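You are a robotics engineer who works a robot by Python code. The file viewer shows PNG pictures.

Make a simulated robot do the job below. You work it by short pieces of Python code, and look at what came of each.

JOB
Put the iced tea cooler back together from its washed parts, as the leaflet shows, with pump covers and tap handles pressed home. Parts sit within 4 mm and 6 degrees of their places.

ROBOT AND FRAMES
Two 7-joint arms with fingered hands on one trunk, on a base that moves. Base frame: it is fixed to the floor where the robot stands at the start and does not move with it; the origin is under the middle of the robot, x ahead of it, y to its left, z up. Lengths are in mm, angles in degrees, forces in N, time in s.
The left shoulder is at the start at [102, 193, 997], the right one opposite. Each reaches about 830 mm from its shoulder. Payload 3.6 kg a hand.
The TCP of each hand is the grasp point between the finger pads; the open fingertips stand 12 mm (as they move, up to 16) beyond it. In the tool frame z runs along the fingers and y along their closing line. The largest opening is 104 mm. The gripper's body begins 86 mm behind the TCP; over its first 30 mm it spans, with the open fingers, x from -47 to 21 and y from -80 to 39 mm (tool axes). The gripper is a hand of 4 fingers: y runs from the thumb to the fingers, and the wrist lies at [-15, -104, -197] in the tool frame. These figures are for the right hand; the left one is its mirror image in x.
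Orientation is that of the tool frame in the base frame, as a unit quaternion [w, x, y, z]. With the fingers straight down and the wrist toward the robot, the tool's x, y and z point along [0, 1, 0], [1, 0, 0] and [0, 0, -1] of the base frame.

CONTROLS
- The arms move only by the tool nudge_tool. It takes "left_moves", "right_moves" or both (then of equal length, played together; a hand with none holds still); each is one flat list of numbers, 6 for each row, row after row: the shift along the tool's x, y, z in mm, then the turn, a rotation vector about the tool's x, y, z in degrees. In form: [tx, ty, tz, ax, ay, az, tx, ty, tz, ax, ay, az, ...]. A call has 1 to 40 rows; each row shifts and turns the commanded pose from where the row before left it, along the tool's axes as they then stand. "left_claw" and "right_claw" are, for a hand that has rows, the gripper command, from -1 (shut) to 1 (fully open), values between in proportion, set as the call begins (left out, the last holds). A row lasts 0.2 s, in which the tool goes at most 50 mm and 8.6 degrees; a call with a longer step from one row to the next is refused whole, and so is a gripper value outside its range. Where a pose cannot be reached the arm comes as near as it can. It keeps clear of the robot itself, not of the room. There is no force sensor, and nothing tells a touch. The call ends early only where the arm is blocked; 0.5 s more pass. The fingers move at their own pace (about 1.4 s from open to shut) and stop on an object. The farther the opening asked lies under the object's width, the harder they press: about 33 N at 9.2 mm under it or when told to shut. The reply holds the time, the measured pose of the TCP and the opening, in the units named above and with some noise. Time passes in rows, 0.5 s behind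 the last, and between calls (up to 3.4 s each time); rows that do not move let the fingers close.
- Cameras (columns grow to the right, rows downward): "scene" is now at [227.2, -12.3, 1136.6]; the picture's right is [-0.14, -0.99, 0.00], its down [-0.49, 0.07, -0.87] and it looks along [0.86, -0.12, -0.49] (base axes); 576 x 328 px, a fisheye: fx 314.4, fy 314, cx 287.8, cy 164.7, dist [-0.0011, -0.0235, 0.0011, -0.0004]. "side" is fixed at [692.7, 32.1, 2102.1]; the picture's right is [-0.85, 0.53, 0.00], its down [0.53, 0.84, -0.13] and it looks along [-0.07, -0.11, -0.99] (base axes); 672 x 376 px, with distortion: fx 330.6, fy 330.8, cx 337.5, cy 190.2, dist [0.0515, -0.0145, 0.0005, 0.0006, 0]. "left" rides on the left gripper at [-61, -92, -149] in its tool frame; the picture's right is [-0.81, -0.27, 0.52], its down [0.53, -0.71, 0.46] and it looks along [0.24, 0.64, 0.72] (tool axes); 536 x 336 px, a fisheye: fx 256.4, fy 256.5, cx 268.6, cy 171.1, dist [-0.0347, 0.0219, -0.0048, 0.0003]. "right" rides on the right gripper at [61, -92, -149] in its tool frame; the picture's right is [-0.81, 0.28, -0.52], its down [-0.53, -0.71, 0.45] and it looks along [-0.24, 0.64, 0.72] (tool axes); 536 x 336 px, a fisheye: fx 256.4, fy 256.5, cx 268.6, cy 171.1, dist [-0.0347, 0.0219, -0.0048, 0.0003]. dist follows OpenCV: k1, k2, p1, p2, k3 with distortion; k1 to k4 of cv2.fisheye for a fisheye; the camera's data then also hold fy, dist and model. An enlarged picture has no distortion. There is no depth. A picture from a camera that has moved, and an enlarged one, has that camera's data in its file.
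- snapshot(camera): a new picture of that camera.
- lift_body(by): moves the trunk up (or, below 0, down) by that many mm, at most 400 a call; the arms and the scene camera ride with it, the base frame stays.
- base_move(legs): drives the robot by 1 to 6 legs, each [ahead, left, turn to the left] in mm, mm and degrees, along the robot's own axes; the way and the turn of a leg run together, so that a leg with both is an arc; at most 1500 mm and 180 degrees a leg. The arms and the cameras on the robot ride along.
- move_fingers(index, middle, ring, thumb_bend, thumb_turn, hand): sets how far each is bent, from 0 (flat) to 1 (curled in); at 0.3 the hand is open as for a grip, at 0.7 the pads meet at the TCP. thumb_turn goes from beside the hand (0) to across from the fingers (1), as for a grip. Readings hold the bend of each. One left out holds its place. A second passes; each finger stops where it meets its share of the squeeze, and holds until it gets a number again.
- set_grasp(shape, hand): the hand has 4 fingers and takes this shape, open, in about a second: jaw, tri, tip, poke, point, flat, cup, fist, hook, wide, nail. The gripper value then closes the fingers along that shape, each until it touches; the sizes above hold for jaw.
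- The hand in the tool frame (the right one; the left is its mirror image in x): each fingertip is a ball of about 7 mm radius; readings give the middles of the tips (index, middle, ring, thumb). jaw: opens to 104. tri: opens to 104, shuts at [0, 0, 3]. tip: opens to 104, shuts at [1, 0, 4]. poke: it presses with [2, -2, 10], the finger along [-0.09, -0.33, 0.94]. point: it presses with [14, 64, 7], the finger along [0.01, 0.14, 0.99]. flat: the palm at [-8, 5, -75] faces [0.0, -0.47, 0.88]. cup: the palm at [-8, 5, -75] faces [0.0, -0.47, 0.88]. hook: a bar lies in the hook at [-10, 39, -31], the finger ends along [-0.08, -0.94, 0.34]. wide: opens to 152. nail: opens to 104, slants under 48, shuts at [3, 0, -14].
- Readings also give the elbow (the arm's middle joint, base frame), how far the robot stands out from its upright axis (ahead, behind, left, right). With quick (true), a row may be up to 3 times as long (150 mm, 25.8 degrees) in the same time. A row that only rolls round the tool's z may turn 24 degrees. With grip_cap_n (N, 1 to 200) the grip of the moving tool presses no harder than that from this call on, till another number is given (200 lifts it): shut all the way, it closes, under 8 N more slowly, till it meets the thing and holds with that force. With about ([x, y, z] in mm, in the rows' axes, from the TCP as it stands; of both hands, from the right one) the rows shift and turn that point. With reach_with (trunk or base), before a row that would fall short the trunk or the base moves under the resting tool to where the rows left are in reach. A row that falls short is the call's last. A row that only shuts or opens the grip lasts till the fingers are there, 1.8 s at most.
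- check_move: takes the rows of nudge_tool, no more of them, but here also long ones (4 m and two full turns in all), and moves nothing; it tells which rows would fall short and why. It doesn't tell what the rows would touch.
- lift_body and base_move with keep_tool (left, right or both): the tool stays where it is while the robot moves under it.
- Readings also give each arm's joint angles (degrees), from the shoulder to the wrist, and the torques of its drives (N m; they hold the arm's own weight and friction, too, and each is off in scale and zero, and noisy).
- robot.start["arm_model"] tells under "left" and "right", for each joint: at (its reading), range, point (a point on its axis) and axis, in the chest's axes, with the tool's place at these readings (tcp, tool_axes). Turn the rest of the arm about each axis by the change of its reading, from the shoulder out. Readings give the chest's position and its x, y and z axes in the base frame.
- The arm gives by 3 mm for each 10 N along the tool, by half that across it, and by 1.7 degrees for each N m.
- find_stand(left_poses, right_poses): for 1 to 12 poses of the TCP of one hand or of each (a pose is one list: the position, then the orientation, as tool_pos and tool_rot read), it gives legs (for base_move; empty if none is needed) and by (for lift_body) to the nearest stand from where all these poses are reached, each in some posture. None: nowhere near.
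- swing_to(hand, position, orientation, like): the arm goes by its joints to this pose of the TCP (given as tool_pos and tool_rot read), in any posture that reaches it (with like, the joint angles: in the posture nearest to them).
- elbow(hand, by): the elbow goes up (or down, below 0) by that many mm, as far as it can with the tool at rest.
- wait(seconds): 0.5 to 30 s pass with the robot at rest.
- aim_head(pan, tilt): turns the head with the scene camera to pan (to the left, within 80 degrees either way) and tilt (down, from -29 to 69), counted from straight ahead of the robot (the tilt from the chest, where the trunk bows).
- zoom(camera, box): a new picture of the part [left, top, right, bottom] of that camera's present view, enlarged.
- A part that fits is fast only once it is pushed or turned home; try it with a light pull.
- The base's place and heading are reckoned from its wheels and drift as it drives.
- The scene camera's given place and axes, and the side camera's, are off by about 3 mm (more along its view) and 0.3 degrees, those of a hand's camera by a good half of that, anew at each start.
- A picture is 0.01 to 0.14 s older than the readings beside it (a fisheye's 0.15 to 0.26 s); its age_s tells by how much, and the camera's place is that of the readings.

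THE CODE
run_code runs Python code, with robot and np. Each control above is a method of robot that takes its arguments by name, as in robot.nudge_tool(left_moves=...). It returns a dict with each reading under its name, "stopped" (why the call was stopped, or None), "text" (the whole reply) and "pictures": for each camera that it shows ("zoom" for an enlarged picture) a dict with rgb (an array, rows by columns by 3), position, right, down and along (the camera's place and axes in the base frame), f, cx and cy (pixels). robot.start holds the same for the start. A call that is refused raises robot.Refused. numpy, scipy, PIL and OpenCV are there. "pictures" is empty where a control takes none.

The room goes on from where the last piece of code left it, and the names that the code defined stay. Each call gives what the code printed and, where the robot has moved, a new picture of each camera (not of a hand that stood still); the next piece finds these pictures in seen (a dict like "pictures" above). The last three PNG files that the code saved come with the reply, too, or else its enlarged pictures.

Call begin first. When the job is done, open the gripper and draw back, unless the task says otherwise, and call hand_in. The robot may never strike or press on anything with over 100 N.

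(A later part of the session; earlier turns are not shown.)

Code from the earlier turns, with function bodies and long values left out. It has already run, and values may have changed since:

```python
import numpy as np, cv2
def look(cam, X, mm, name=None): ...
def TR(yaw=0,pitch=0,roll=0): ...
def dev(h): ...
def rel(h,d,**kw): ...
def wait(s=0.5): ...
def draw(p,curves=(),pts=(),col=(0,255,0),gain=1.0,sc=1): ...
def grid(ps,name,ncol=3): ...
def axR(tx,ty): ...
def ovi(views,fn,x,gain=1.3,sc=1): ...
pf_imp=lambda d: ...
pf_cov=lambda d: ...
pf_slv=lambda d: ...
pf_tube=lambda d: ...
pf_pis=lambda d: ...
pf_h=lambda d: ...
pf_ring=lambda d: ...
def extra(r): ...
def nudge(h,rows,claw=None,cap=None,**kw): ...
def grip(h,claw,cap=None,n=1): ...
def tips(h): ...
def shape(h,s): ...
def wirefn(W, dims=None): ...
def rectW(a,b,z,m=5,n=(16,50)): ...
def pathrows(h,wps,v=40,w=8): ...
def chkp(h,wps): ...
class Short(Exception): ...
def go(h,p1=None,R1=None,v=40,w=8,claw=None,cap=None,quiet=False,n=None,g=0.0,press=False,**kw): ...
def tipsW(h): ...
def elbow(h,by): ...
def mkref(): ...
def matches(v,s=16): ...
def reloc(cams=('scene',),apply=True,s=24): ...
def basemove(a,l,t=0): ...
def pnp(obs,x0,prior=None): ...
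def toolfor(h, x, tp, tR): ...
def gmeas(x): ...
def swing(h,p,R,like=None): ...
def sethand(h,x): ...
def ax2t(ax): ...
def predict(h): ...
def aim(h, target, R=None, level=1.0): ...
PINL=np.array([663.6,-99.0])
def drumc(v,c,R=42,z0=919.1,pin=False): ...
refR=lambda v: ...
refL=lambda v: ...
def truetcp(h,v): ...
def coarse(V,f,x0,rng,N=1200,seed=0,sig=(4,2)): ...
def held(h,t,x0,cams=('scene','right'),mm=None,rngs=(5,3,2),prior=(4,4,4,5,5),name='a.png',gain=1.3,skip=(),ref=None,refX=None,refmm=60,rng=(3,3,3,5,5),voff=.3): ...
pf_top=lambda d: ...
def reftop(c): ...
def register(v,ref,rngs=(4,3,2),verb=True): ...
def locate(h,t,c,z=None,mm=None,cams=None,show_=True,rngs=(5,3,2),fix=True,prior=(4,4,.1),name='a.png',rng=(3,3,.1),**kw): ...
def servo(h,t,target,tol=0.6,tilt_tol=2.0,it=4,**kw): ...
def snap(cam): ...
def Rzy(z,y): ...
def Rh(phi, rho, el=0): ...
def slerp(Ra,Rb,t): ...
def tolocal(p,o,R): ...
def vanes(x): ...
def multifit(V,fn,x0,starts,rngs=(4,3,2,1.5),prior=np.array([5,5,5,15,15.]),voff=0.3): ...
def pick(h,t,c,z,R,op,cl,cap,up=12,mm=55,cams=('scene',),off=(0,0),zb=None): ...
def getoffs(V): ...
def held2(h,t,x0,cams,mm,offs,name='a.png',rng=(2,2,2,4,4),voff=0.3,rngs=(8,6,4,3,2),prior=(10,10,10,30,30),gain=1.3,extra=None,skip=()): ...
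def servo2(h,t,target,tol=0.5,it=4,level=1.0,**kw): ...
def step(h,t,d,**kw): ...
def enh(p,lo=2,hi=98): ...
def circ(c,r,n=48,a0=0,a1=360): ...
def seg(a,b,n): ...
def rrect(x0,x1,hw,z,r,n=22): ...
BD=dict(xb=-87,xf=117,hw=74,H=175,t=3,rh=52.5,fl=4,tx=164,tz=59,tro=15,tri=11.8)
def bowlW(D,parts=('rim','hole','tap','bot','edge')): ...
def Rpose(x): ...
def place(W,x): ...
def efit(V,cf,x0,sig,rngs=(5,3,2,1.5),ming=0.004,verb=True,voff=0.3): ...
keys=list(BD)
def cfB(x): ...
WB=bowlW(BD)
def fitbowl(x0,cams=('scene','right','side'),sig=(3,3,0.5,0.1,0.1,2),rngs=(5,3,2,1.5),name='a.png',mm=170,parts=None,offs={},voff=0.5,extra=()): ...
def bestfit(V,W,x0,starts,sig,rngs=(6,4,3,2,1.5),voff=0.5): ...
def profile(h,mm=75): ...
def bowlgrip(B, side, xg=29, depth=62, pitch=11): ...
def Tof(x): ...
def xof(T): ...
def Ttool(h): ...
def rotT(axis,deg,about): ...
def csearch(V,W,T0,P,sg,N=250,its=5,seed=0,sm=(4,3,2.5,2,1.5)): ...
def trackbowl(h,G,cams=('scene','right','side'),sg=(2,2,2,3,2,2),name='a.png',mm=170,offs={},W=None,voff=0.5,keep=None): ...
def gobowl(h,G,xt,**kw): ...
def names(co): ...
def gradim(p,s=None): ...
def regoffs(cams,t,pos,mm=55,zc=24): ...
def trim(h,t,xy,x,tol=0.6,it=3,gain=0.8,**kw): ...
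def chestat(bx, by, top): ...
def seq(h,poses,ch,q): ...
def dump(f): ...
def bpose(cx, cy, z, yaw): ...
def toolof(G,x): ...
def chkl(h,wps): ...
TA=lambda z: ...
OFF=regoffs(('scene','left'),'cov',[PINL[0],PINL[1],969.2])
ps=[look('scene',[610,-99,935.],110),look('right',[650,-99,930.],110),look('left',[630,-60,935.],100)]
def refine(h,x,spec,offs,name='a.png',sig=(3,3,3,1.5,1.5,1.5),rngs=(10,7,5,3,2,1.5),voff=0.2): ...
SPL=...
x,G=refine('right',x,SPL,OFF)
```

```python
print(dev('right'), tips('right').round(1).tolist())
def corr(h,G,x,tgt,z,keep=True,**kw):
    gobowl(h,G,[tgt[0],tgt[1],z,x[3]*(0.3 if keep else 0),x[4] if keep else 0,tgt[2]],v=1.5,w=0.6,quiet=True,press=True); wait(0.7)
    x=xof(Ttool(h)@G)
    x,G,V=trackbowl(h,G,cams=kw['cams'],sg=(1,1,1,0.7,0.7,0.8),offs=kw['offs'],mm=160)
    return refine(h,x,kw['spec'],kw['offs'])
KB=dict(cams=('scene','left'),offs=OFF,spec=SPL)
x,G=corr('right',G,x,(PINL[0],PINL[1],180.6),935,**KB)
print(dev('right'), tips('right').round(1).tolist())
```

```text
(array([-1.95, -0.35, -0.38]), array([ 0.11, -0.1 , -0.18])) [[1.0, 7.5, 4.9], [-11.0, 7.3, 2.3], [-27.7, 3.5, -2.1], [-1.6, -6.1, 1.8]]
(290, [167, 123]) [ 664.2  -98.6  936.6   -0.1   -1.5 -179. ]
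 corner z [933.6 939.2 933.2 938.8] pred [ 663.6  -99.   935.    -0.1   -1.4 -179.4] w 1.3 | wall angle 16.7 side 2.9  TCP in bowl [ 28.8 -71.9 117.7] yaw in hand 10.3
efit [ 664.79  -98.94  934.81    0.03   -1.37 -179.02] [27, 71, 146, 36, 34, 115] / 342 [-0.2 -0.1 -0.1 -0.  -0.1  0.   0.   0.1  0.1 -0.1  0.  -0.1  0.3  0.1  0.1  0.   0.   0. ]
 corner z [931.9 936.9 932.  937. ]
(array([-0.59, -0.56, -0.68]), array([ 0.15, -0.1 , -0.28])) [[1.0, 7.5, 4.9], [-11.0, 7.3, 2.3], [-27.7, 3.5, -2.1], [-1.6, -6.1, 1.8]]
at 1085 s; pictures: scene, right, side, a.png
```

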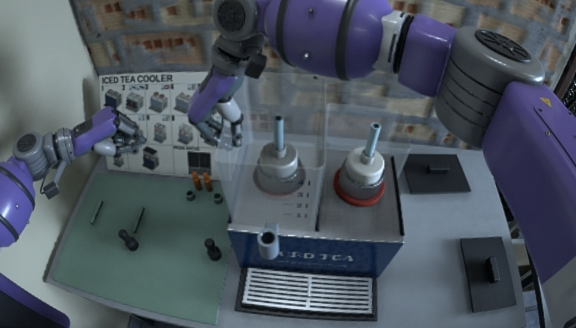

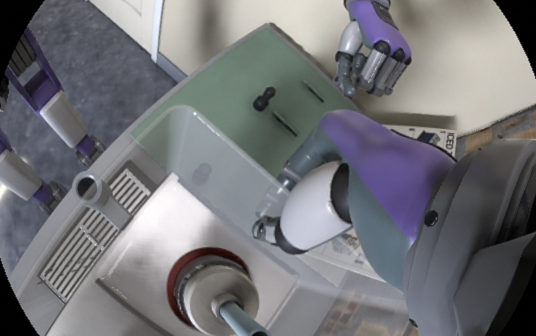

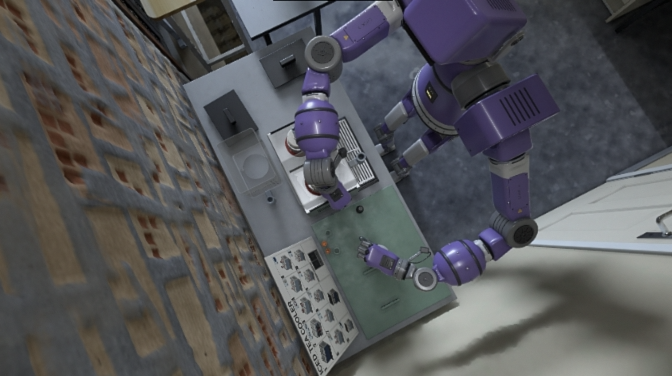

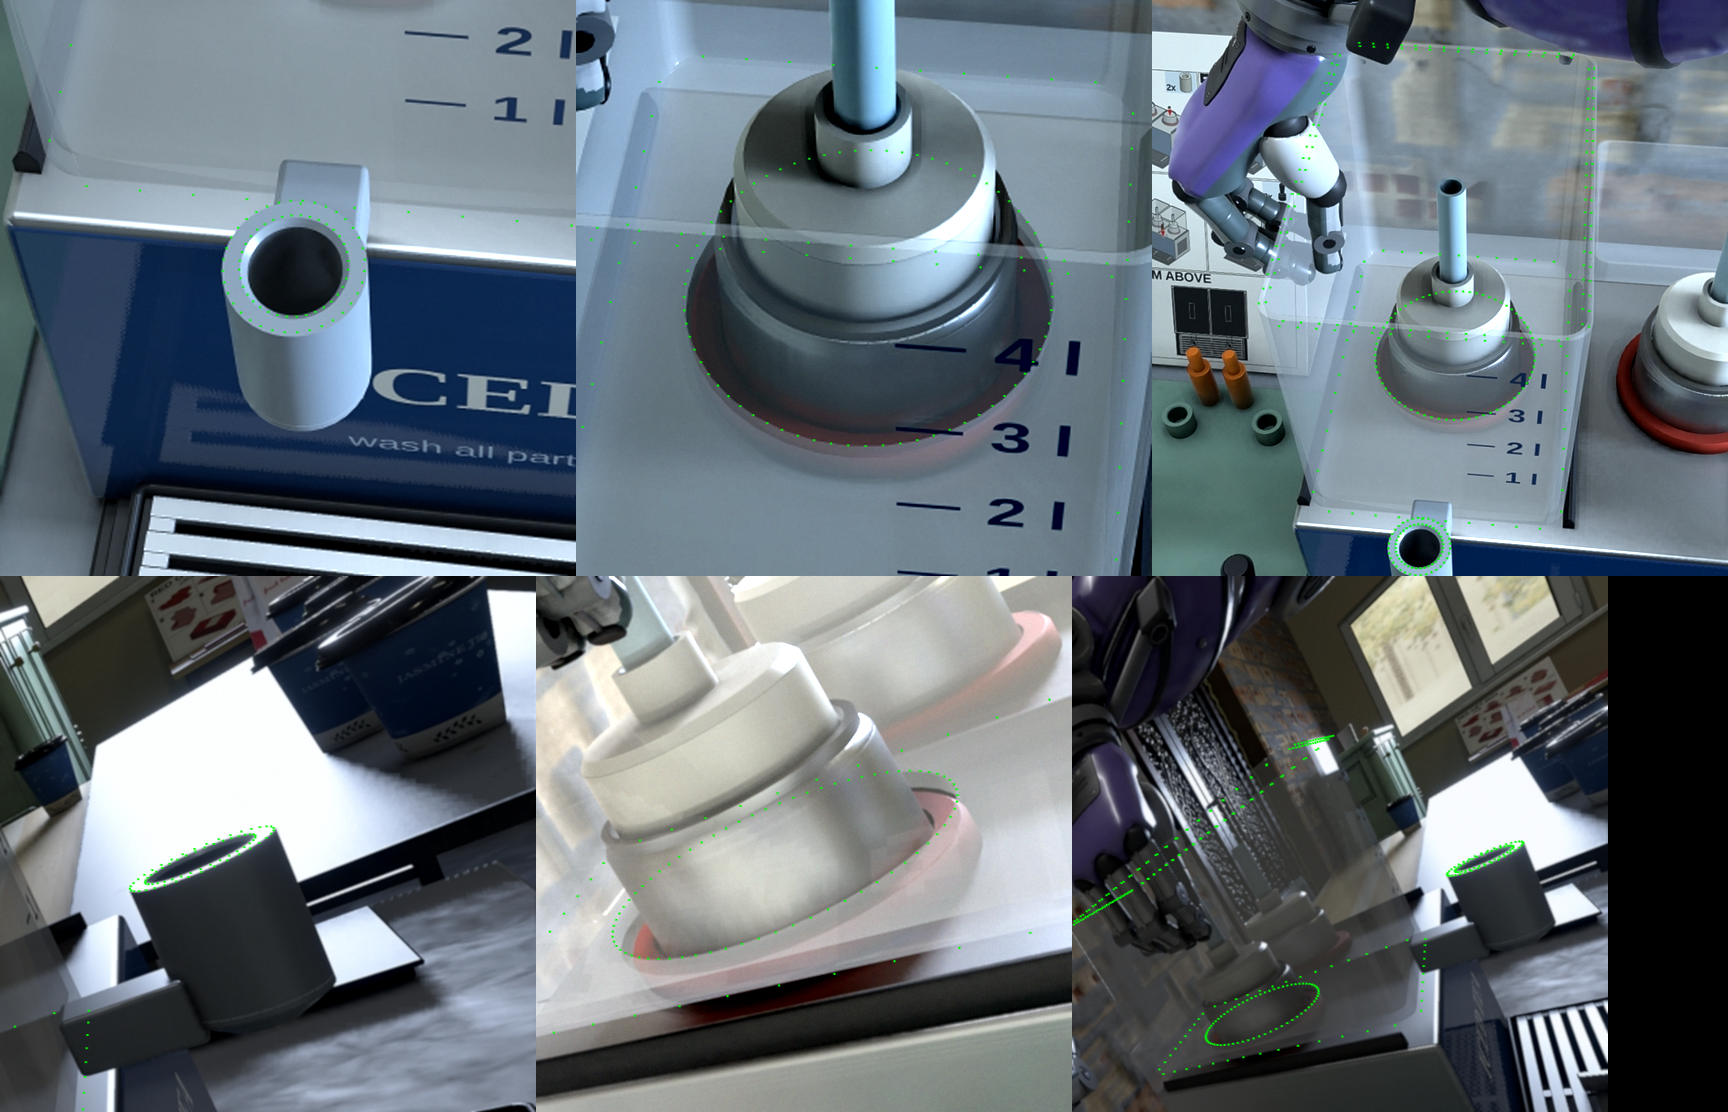

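```python
rel('right',[-1.0,0,-9],v=1.5,press=True); wait(0.5)
x,G,V=trackbowl('right',G,cams=('scene','left'),sg=(1,1,2,0.7,0.7,0.8),offs=OFF,mm=160)
x,G=refine('right',x,SPL,OFF,name='b.png')
if x[2]<928:
    rel('right',[0,0,919.5-x[2]],v=1.5,press=True); wait(0.5)
    x,G,V=trackbowl('right',G,cams=('scene','left'),sg=(1,1,2,0.7,1,0.8),offs=OFF,mm=160)
    x,G=refine('right',x,SPL,OFF)
```

```text
right p [ 629.6  -27.4 1042.1] ypr [100.93  16.98   1.35] w 1.3 elb [ 517. -318. 1277.] q [94, -1, -91, 66, 98, -71, -36]
   dev [-0.4 -0.3 -2.2] [ 0.15 -0.1  -0.28]
(310, [158, 152]) [ 662.5  -98.5  927.9    0.2   -0.7 -178.9]
 corner z [926.1 928.8 926.6 929.3] pred [ 663.8  -98.9  925.8    0.    -1.4 -179. ] w 1.3 | wall angle 17.2 side 2.2  TCP in bowl [ 29.6 -72.5 116.6] yaw in hand 9.9
efit [ 662.91  -98.78  927.45   -0.05   -0.72 -178.67] [15, 63, 155, 11, 30, 98] / 342 [-0.1 -0.1 -0.   0.1 -0.2  0.1  0.1  0.1  0.3 -0.1  0.  -0.1  0.   0.1 -0.1 -0.   0.1 -0.1]
 corner z [926.  928.7 925.9 928.5]
right p [ 628.8  -26.3 1039.9] ypr [100.85  16.97   1.57] w 2.1 elb [ 517. -318. 1275.] q [93, -1, -91, 66, 98, -71, -36]
   dev [-1.2  0.7  3.6] [ 0.12  0.1  -0.42]
(288, [166, 122]) [ 660.2  -98.5  923.6    0.3   -0.7 -178.6]
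 corner z [921.8 924.3 922.5 925. ] pred [ 662.9  -98.8  919.5   -0.1   -0.7 -178.7] w 2.1 | wall angle 17.3 side 2.1  TCP in bowl [ 27.1 -72.8 112.7] yaw in hand 9.6
efit [ 661.29  -98.52  921.57    0.45   -0.56 -178.63] [36, 54, 146, 30, 29, 122] / 342 [-0.2 -0.  -0.1  0.  -0.1  0.1  0.  -0.  -0.   0.   0.   0.   0.1  0.1 -0.1  0.   0.1  0.1]
 corner z [919.8 921.9 920.9 923. ]
at 1089 s; pictures: scene, right, side, b.png, a.png
```

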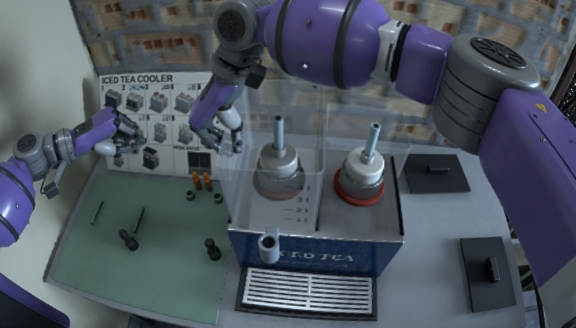

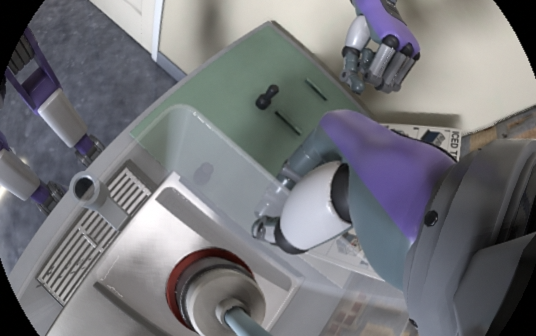

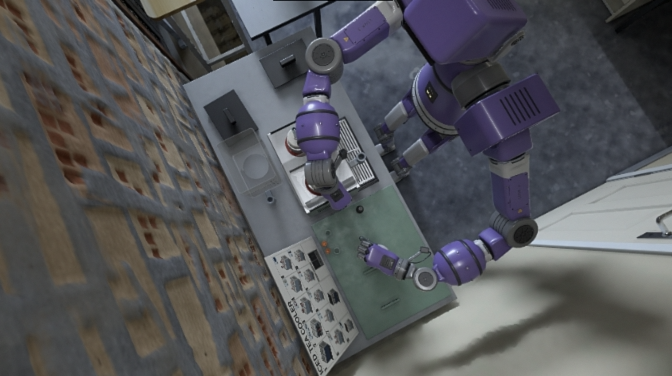

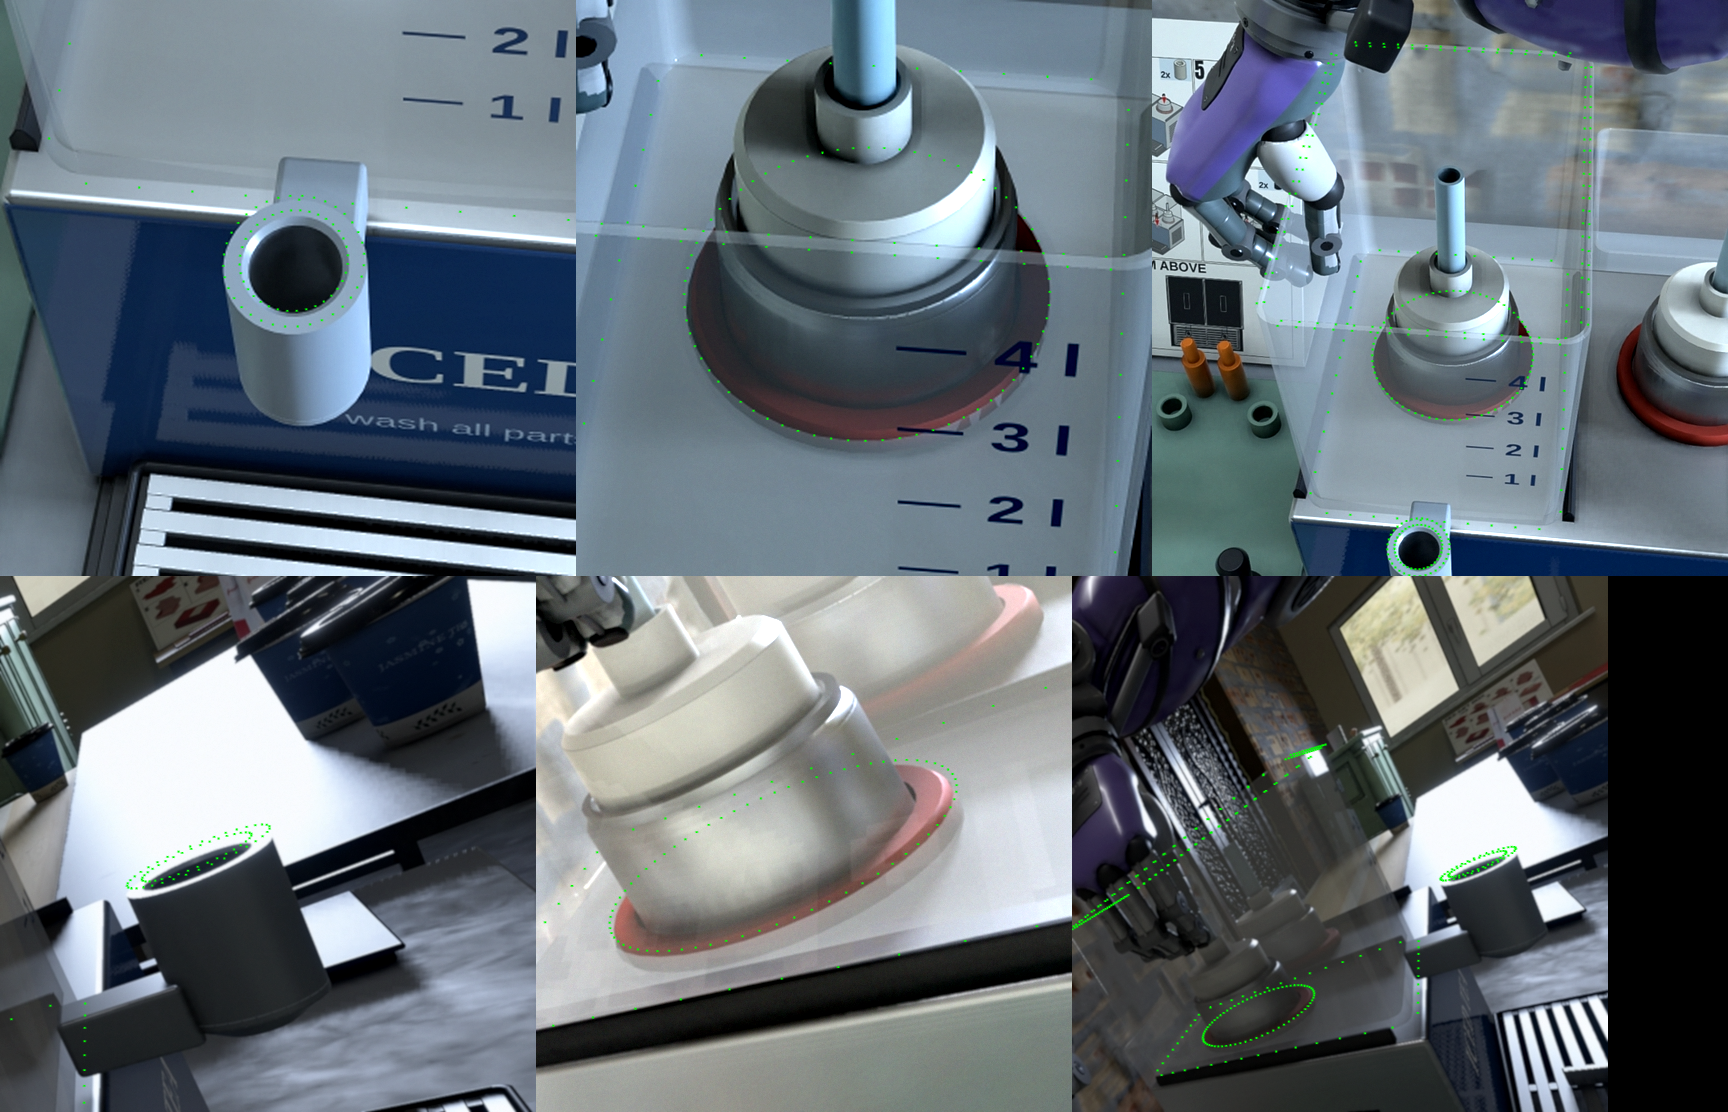

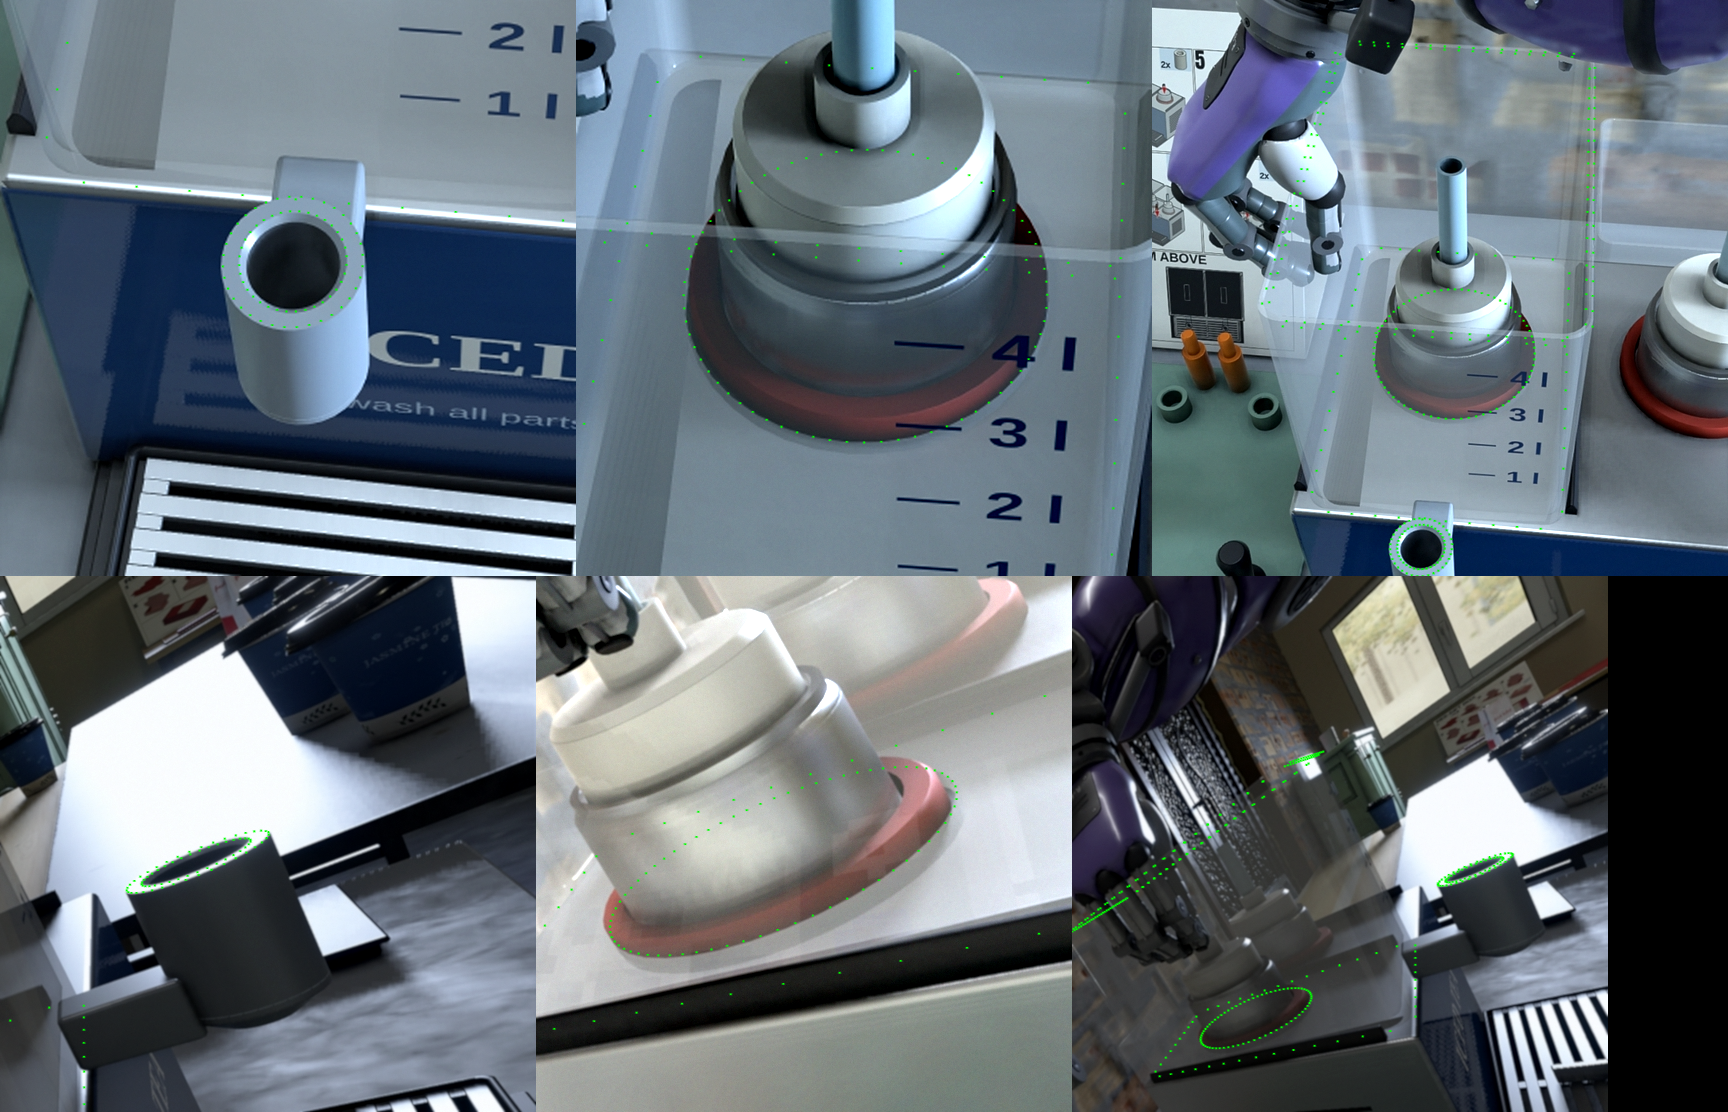

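```python
rel('right',[1.5,0,-1.0],v=1,press=True)
grip('right',-0.4,n=6)
wait(0.5)
x,_=refine(None,np.array([662.8,-98.8,919.6,0,0,181.0]),SPL,OFF)
```

```text
right p [ 629.   -26.3 1039.8] ypr [100.95  16.97   1.47] w 2.1 elb [ 517. -316. 1275.] q [93, -1, -91, 65, 98, -71, -36]
   dev [-2.5  0.7  4.5] [ 0.13  0.01 -0.29]
efit [661.59 -98.82 921.05   0.19  -0.2  180.85] [21, 46, 113, 29, 45, 92] / 342 [-0.1 -0.1 -0.1 -0.1 -0.  -0.  -0.1 -0.1 -0.1 -0.1  0.  -0.1  0.2  0.1  0.1  0.1  0.   0.2]
 corner z [920.4 921.1 920.9 921.6]
at 1092 s; pictures: scene, right, side, a.png
```

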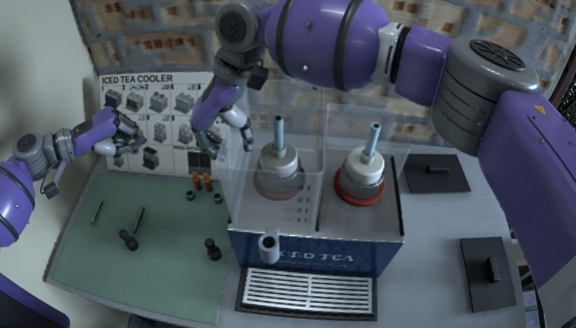

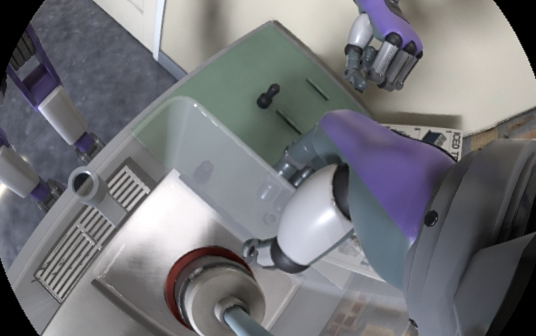

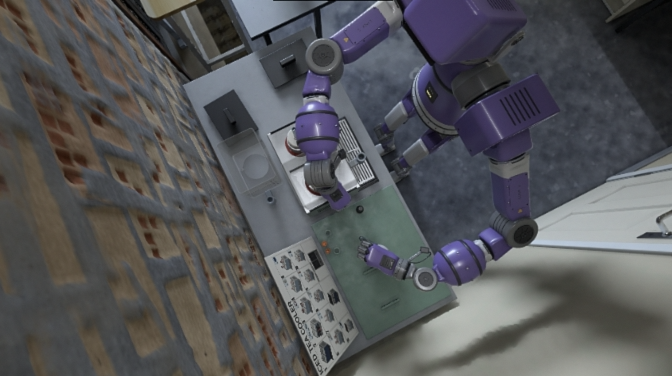

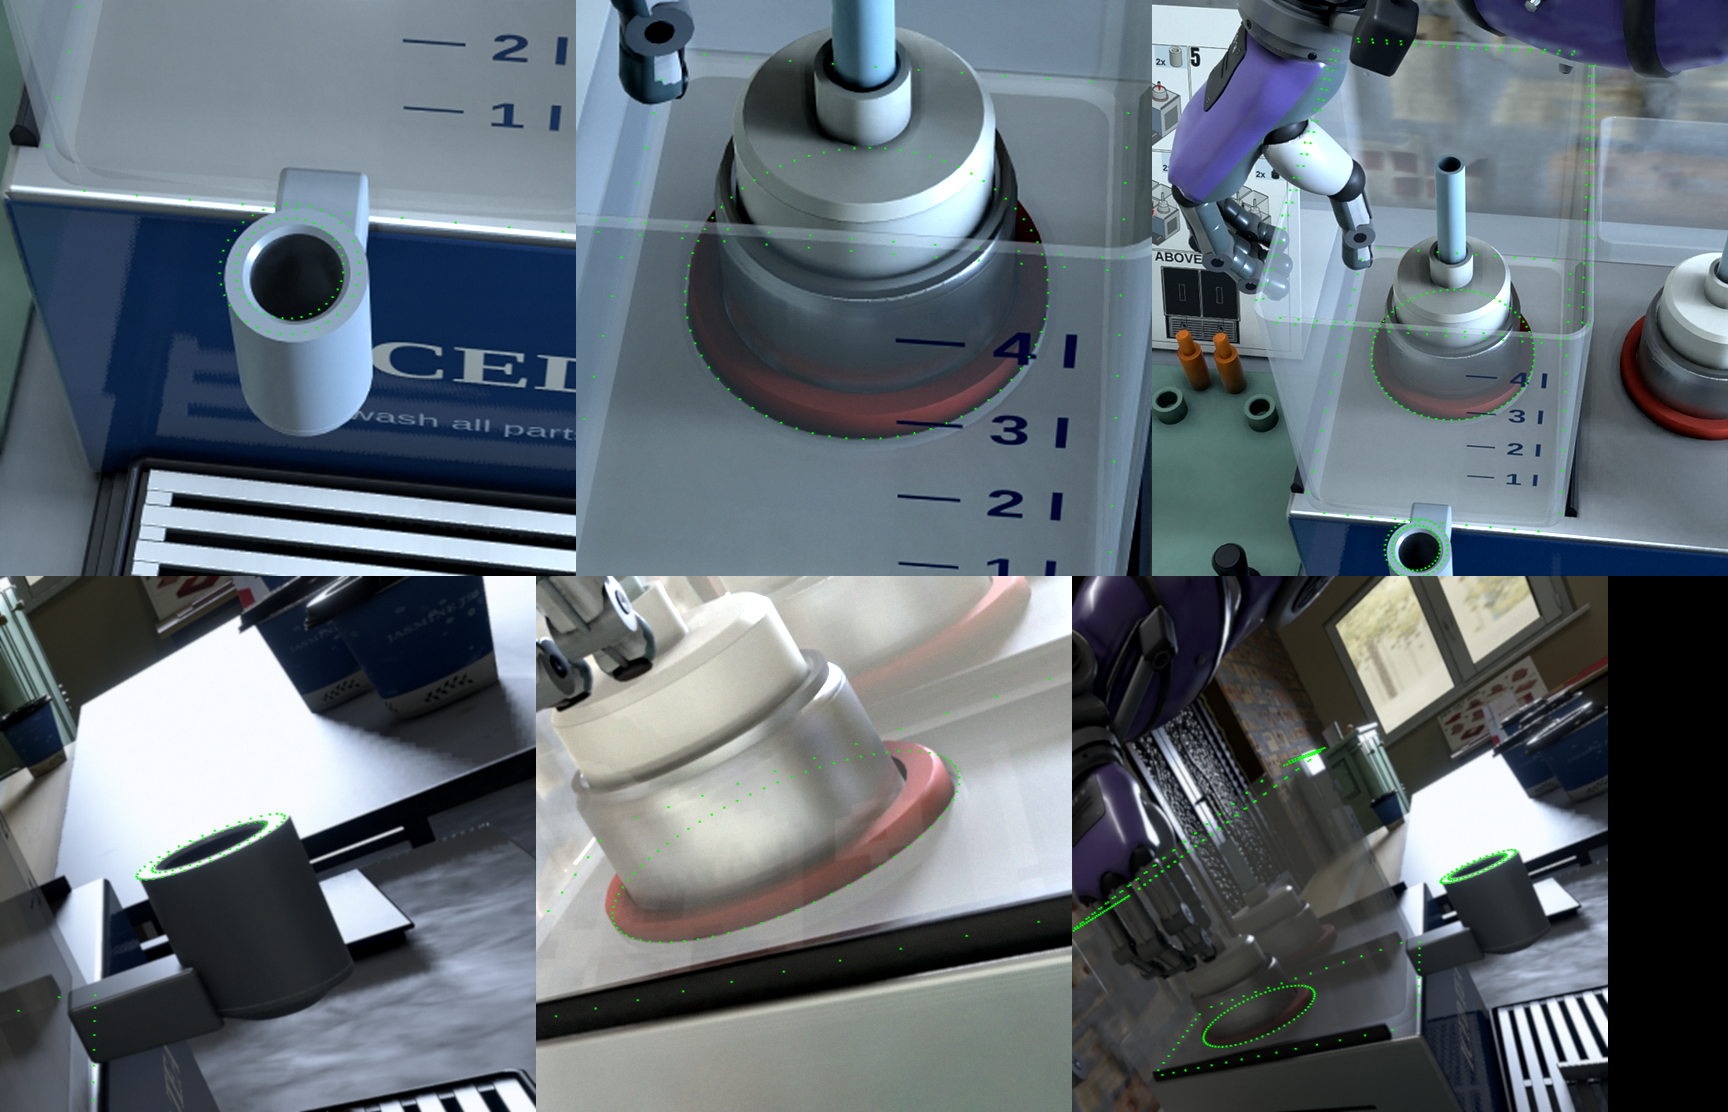

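```python
rel('right',[0,0,95],v=10,quiet=True)
go('right',[640,-120,1200],TR(70,10,0),quiet=True)
go('right',[700,-400,1180],TR(0,12,0),quiet=True)
wait(0.5)
SP2=[('scene',(164,0,50),45),('scene',(30,0,100),150),('left',(164,0,50),45),('left',(30,0,100),150),('side',(164,0,50),45),('side',(40,0,100),130)]
xL,_=refine(None,np.array([661.6,-98.8,920,0,0,181.2]),SP2,OFF,sig=(3,3,2,0.3,0.3,1.5),rngs=(6,4,3,2,1.5),voff=0.4)
```

```text
efit [661.87 -98.94 922.03  -0.25  -0.69 181.48] [23, 143, 35, 143, 38, 133] / 342 [-0.5  0.1 -0.2 -0.5  0.2  0.7 -0.4  0.1 -0.2 -0.1  0.3 -0.1  0.9 -0.1 -0.1  0.6 -0.5 -0.1]
 corner z [920.9 923.5 920.3 922.8]
at 1099 s; pictures: scene, right, side, a.png
```

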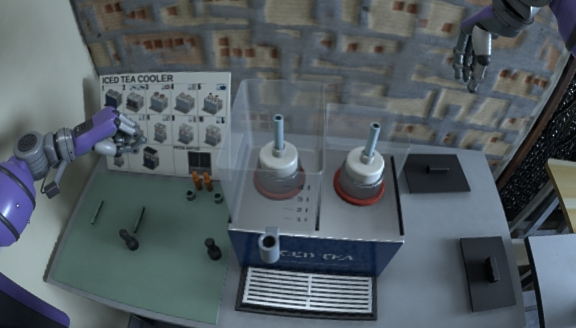

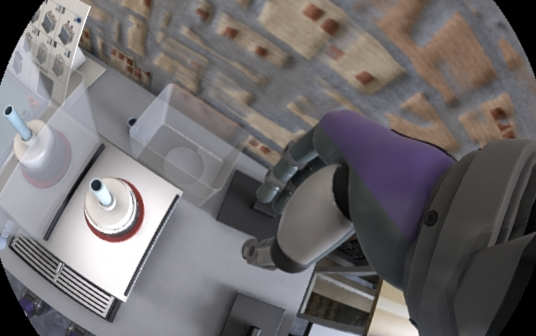

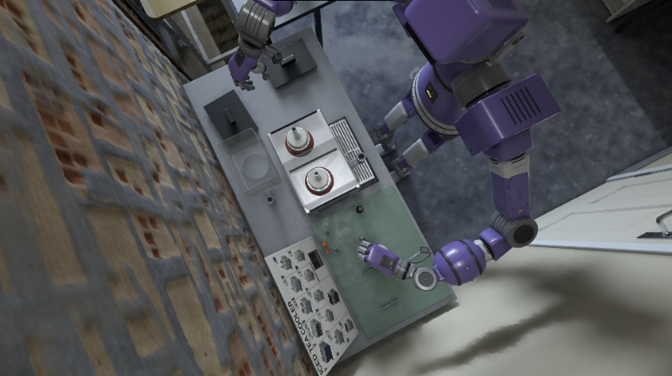

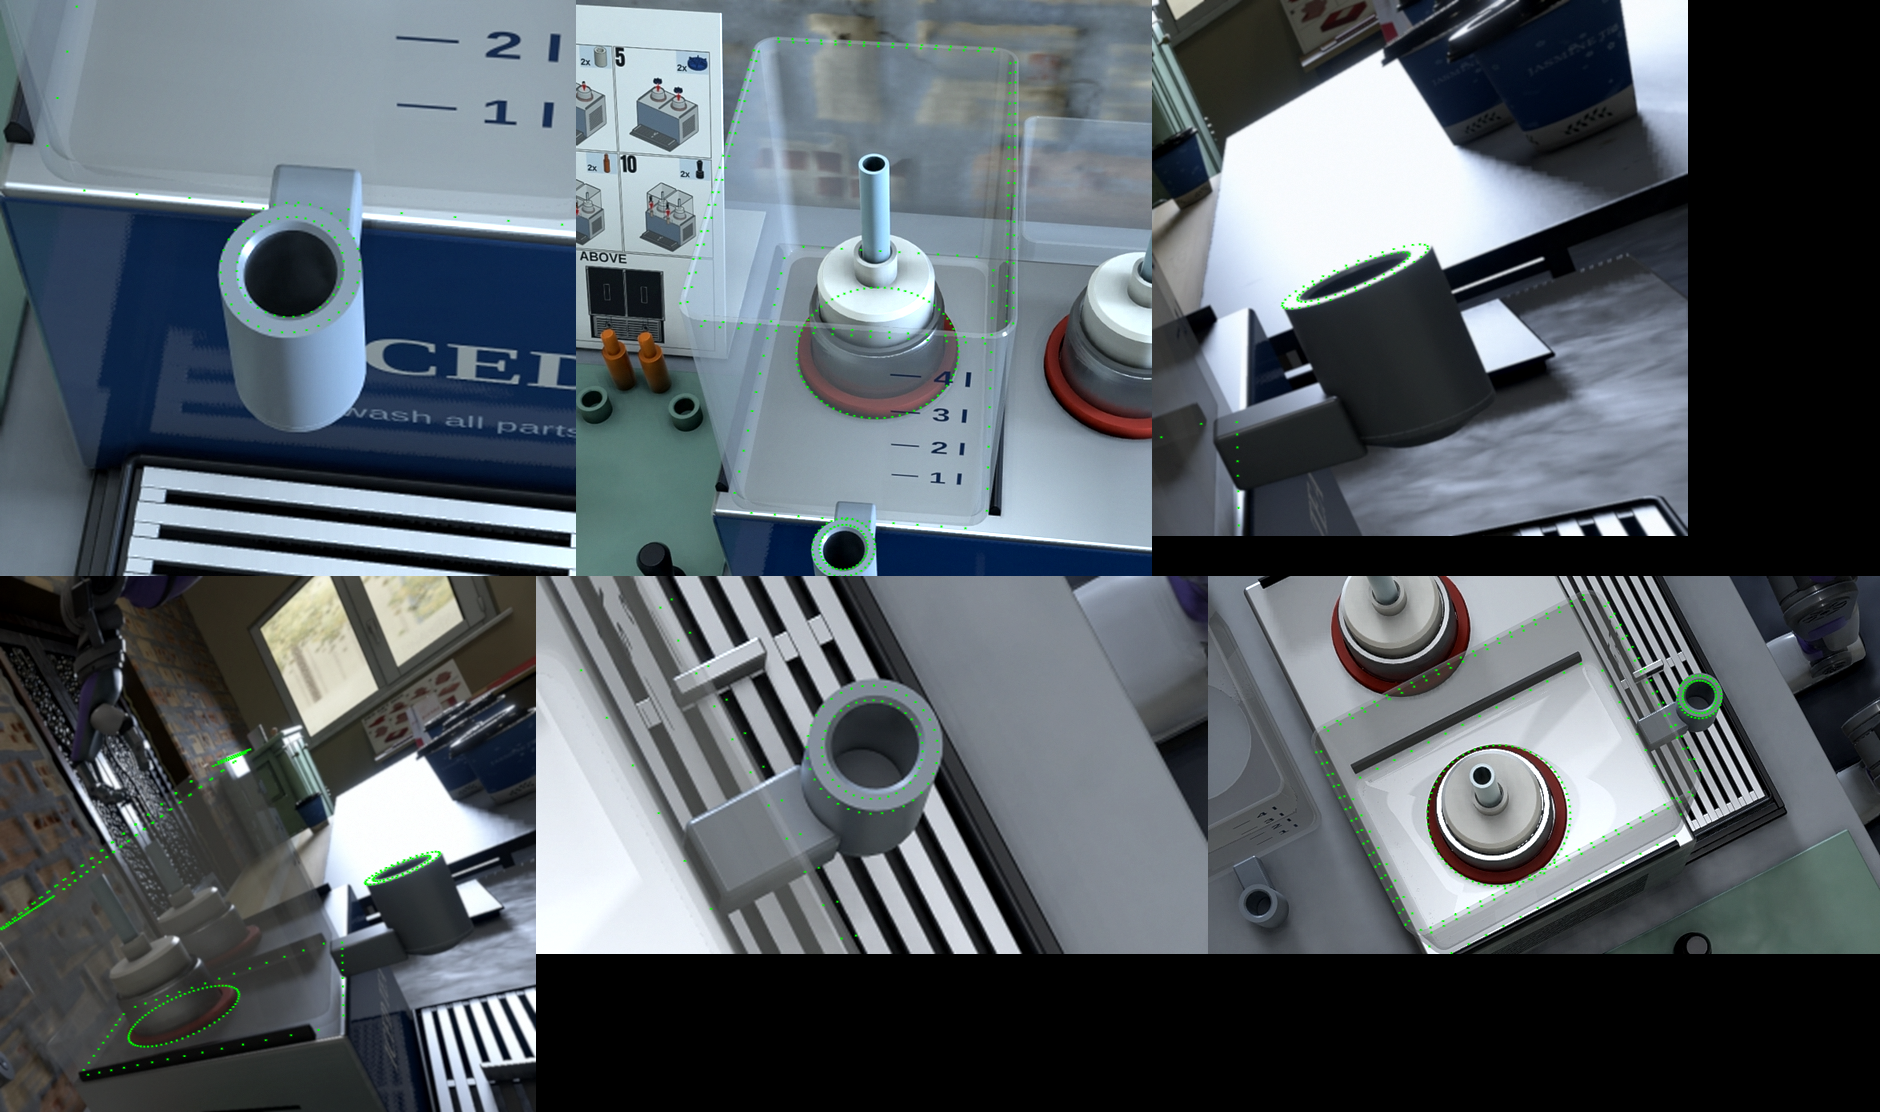

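```python
Vs=[]
for cn,loc,mm in SP2+[('scene',(0,0,4),70),('scene',(110,0,176),85),('scene',(-80,0,176),85),('left',(0,0,4),70),('left',(100,0,170),90),('left',(-60,0,170),90),('side',(110,0,176),75),('side',(-80,0,176),75)]:
    c=Rpose(xL)@np.array(loc,float)+xL[:3]
    p=dict(look(cn,c,mm)); p['position']=np.array(p['position'])+OFF.get(cn,0); Vs.append(p)
BD2=dict(BD); BD2.update(xf=118,tz=58,tro=15.6,xb=-89)
x0=np.r_[661.8,-98.9,919.8,0,0,181.4,[BD2[k] for k in keys]]
xs=efit(Vs,cfB,x0,[2,2,2,1,1,1]+[1.5]*len(keys),rngs=(8,5,3,2,1.5),voff=0.3)
print(dict(zip(keys,xs[6:].round(1))))
grid([draw(enh(p,1,99),curves=cfB(xs)) for p in Vs[6:]],'a.png',4)
ps=[look('left',[545,-40,925.],35),look('left',[745,-30,925.],45),look('scene',[545,-165,922.],30)]
grid([enh(p,1,99) for p in ps],'b.png',3)
```

```text
efit [662.32 -99.65 919.44  -0.15  -0.29 181.36 -89.39 117.82  75.25 177.37   2.48  52.27   4.7  165.4   60.31  16.03  10.89] [55, 194, 40, 117, 36, 220, 49, 108, 42, 42, 56, 30, 95, 99] / 342 [-0.2  0.4 -0.1 -0.1  0.5 -0.2  0.1 -0.   0.1  0.2  0.   0.2  0.1  0.  -0.   0.1 -0.7  0.1 -0.3  0.2 -0.2 -0.4  0.3 -0.1 -0.2  0.4 -0.1  0.2 -0.1
  0.3 -0.   0.   0.2  0.  -0.  -0.4  0.3 -0.4  0.1  0.3 -0.6  0.1]
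{'xb': np.float64(-89.4), 'xf': np.float64(117.8), 'hw': np.float64(75.3), 'H': np.float64(177.4), 't': np.float64(2.5), 'rh': np.float64(52.3), 'fl': np.float64(4.7), 'tx': np.float64(165.4), 'tz': np.float64(60.3), 'tro': np.float64(16.0), 'tri': np.float64(10.9)}
at 1099 s; pictures: a.png, b.png
```

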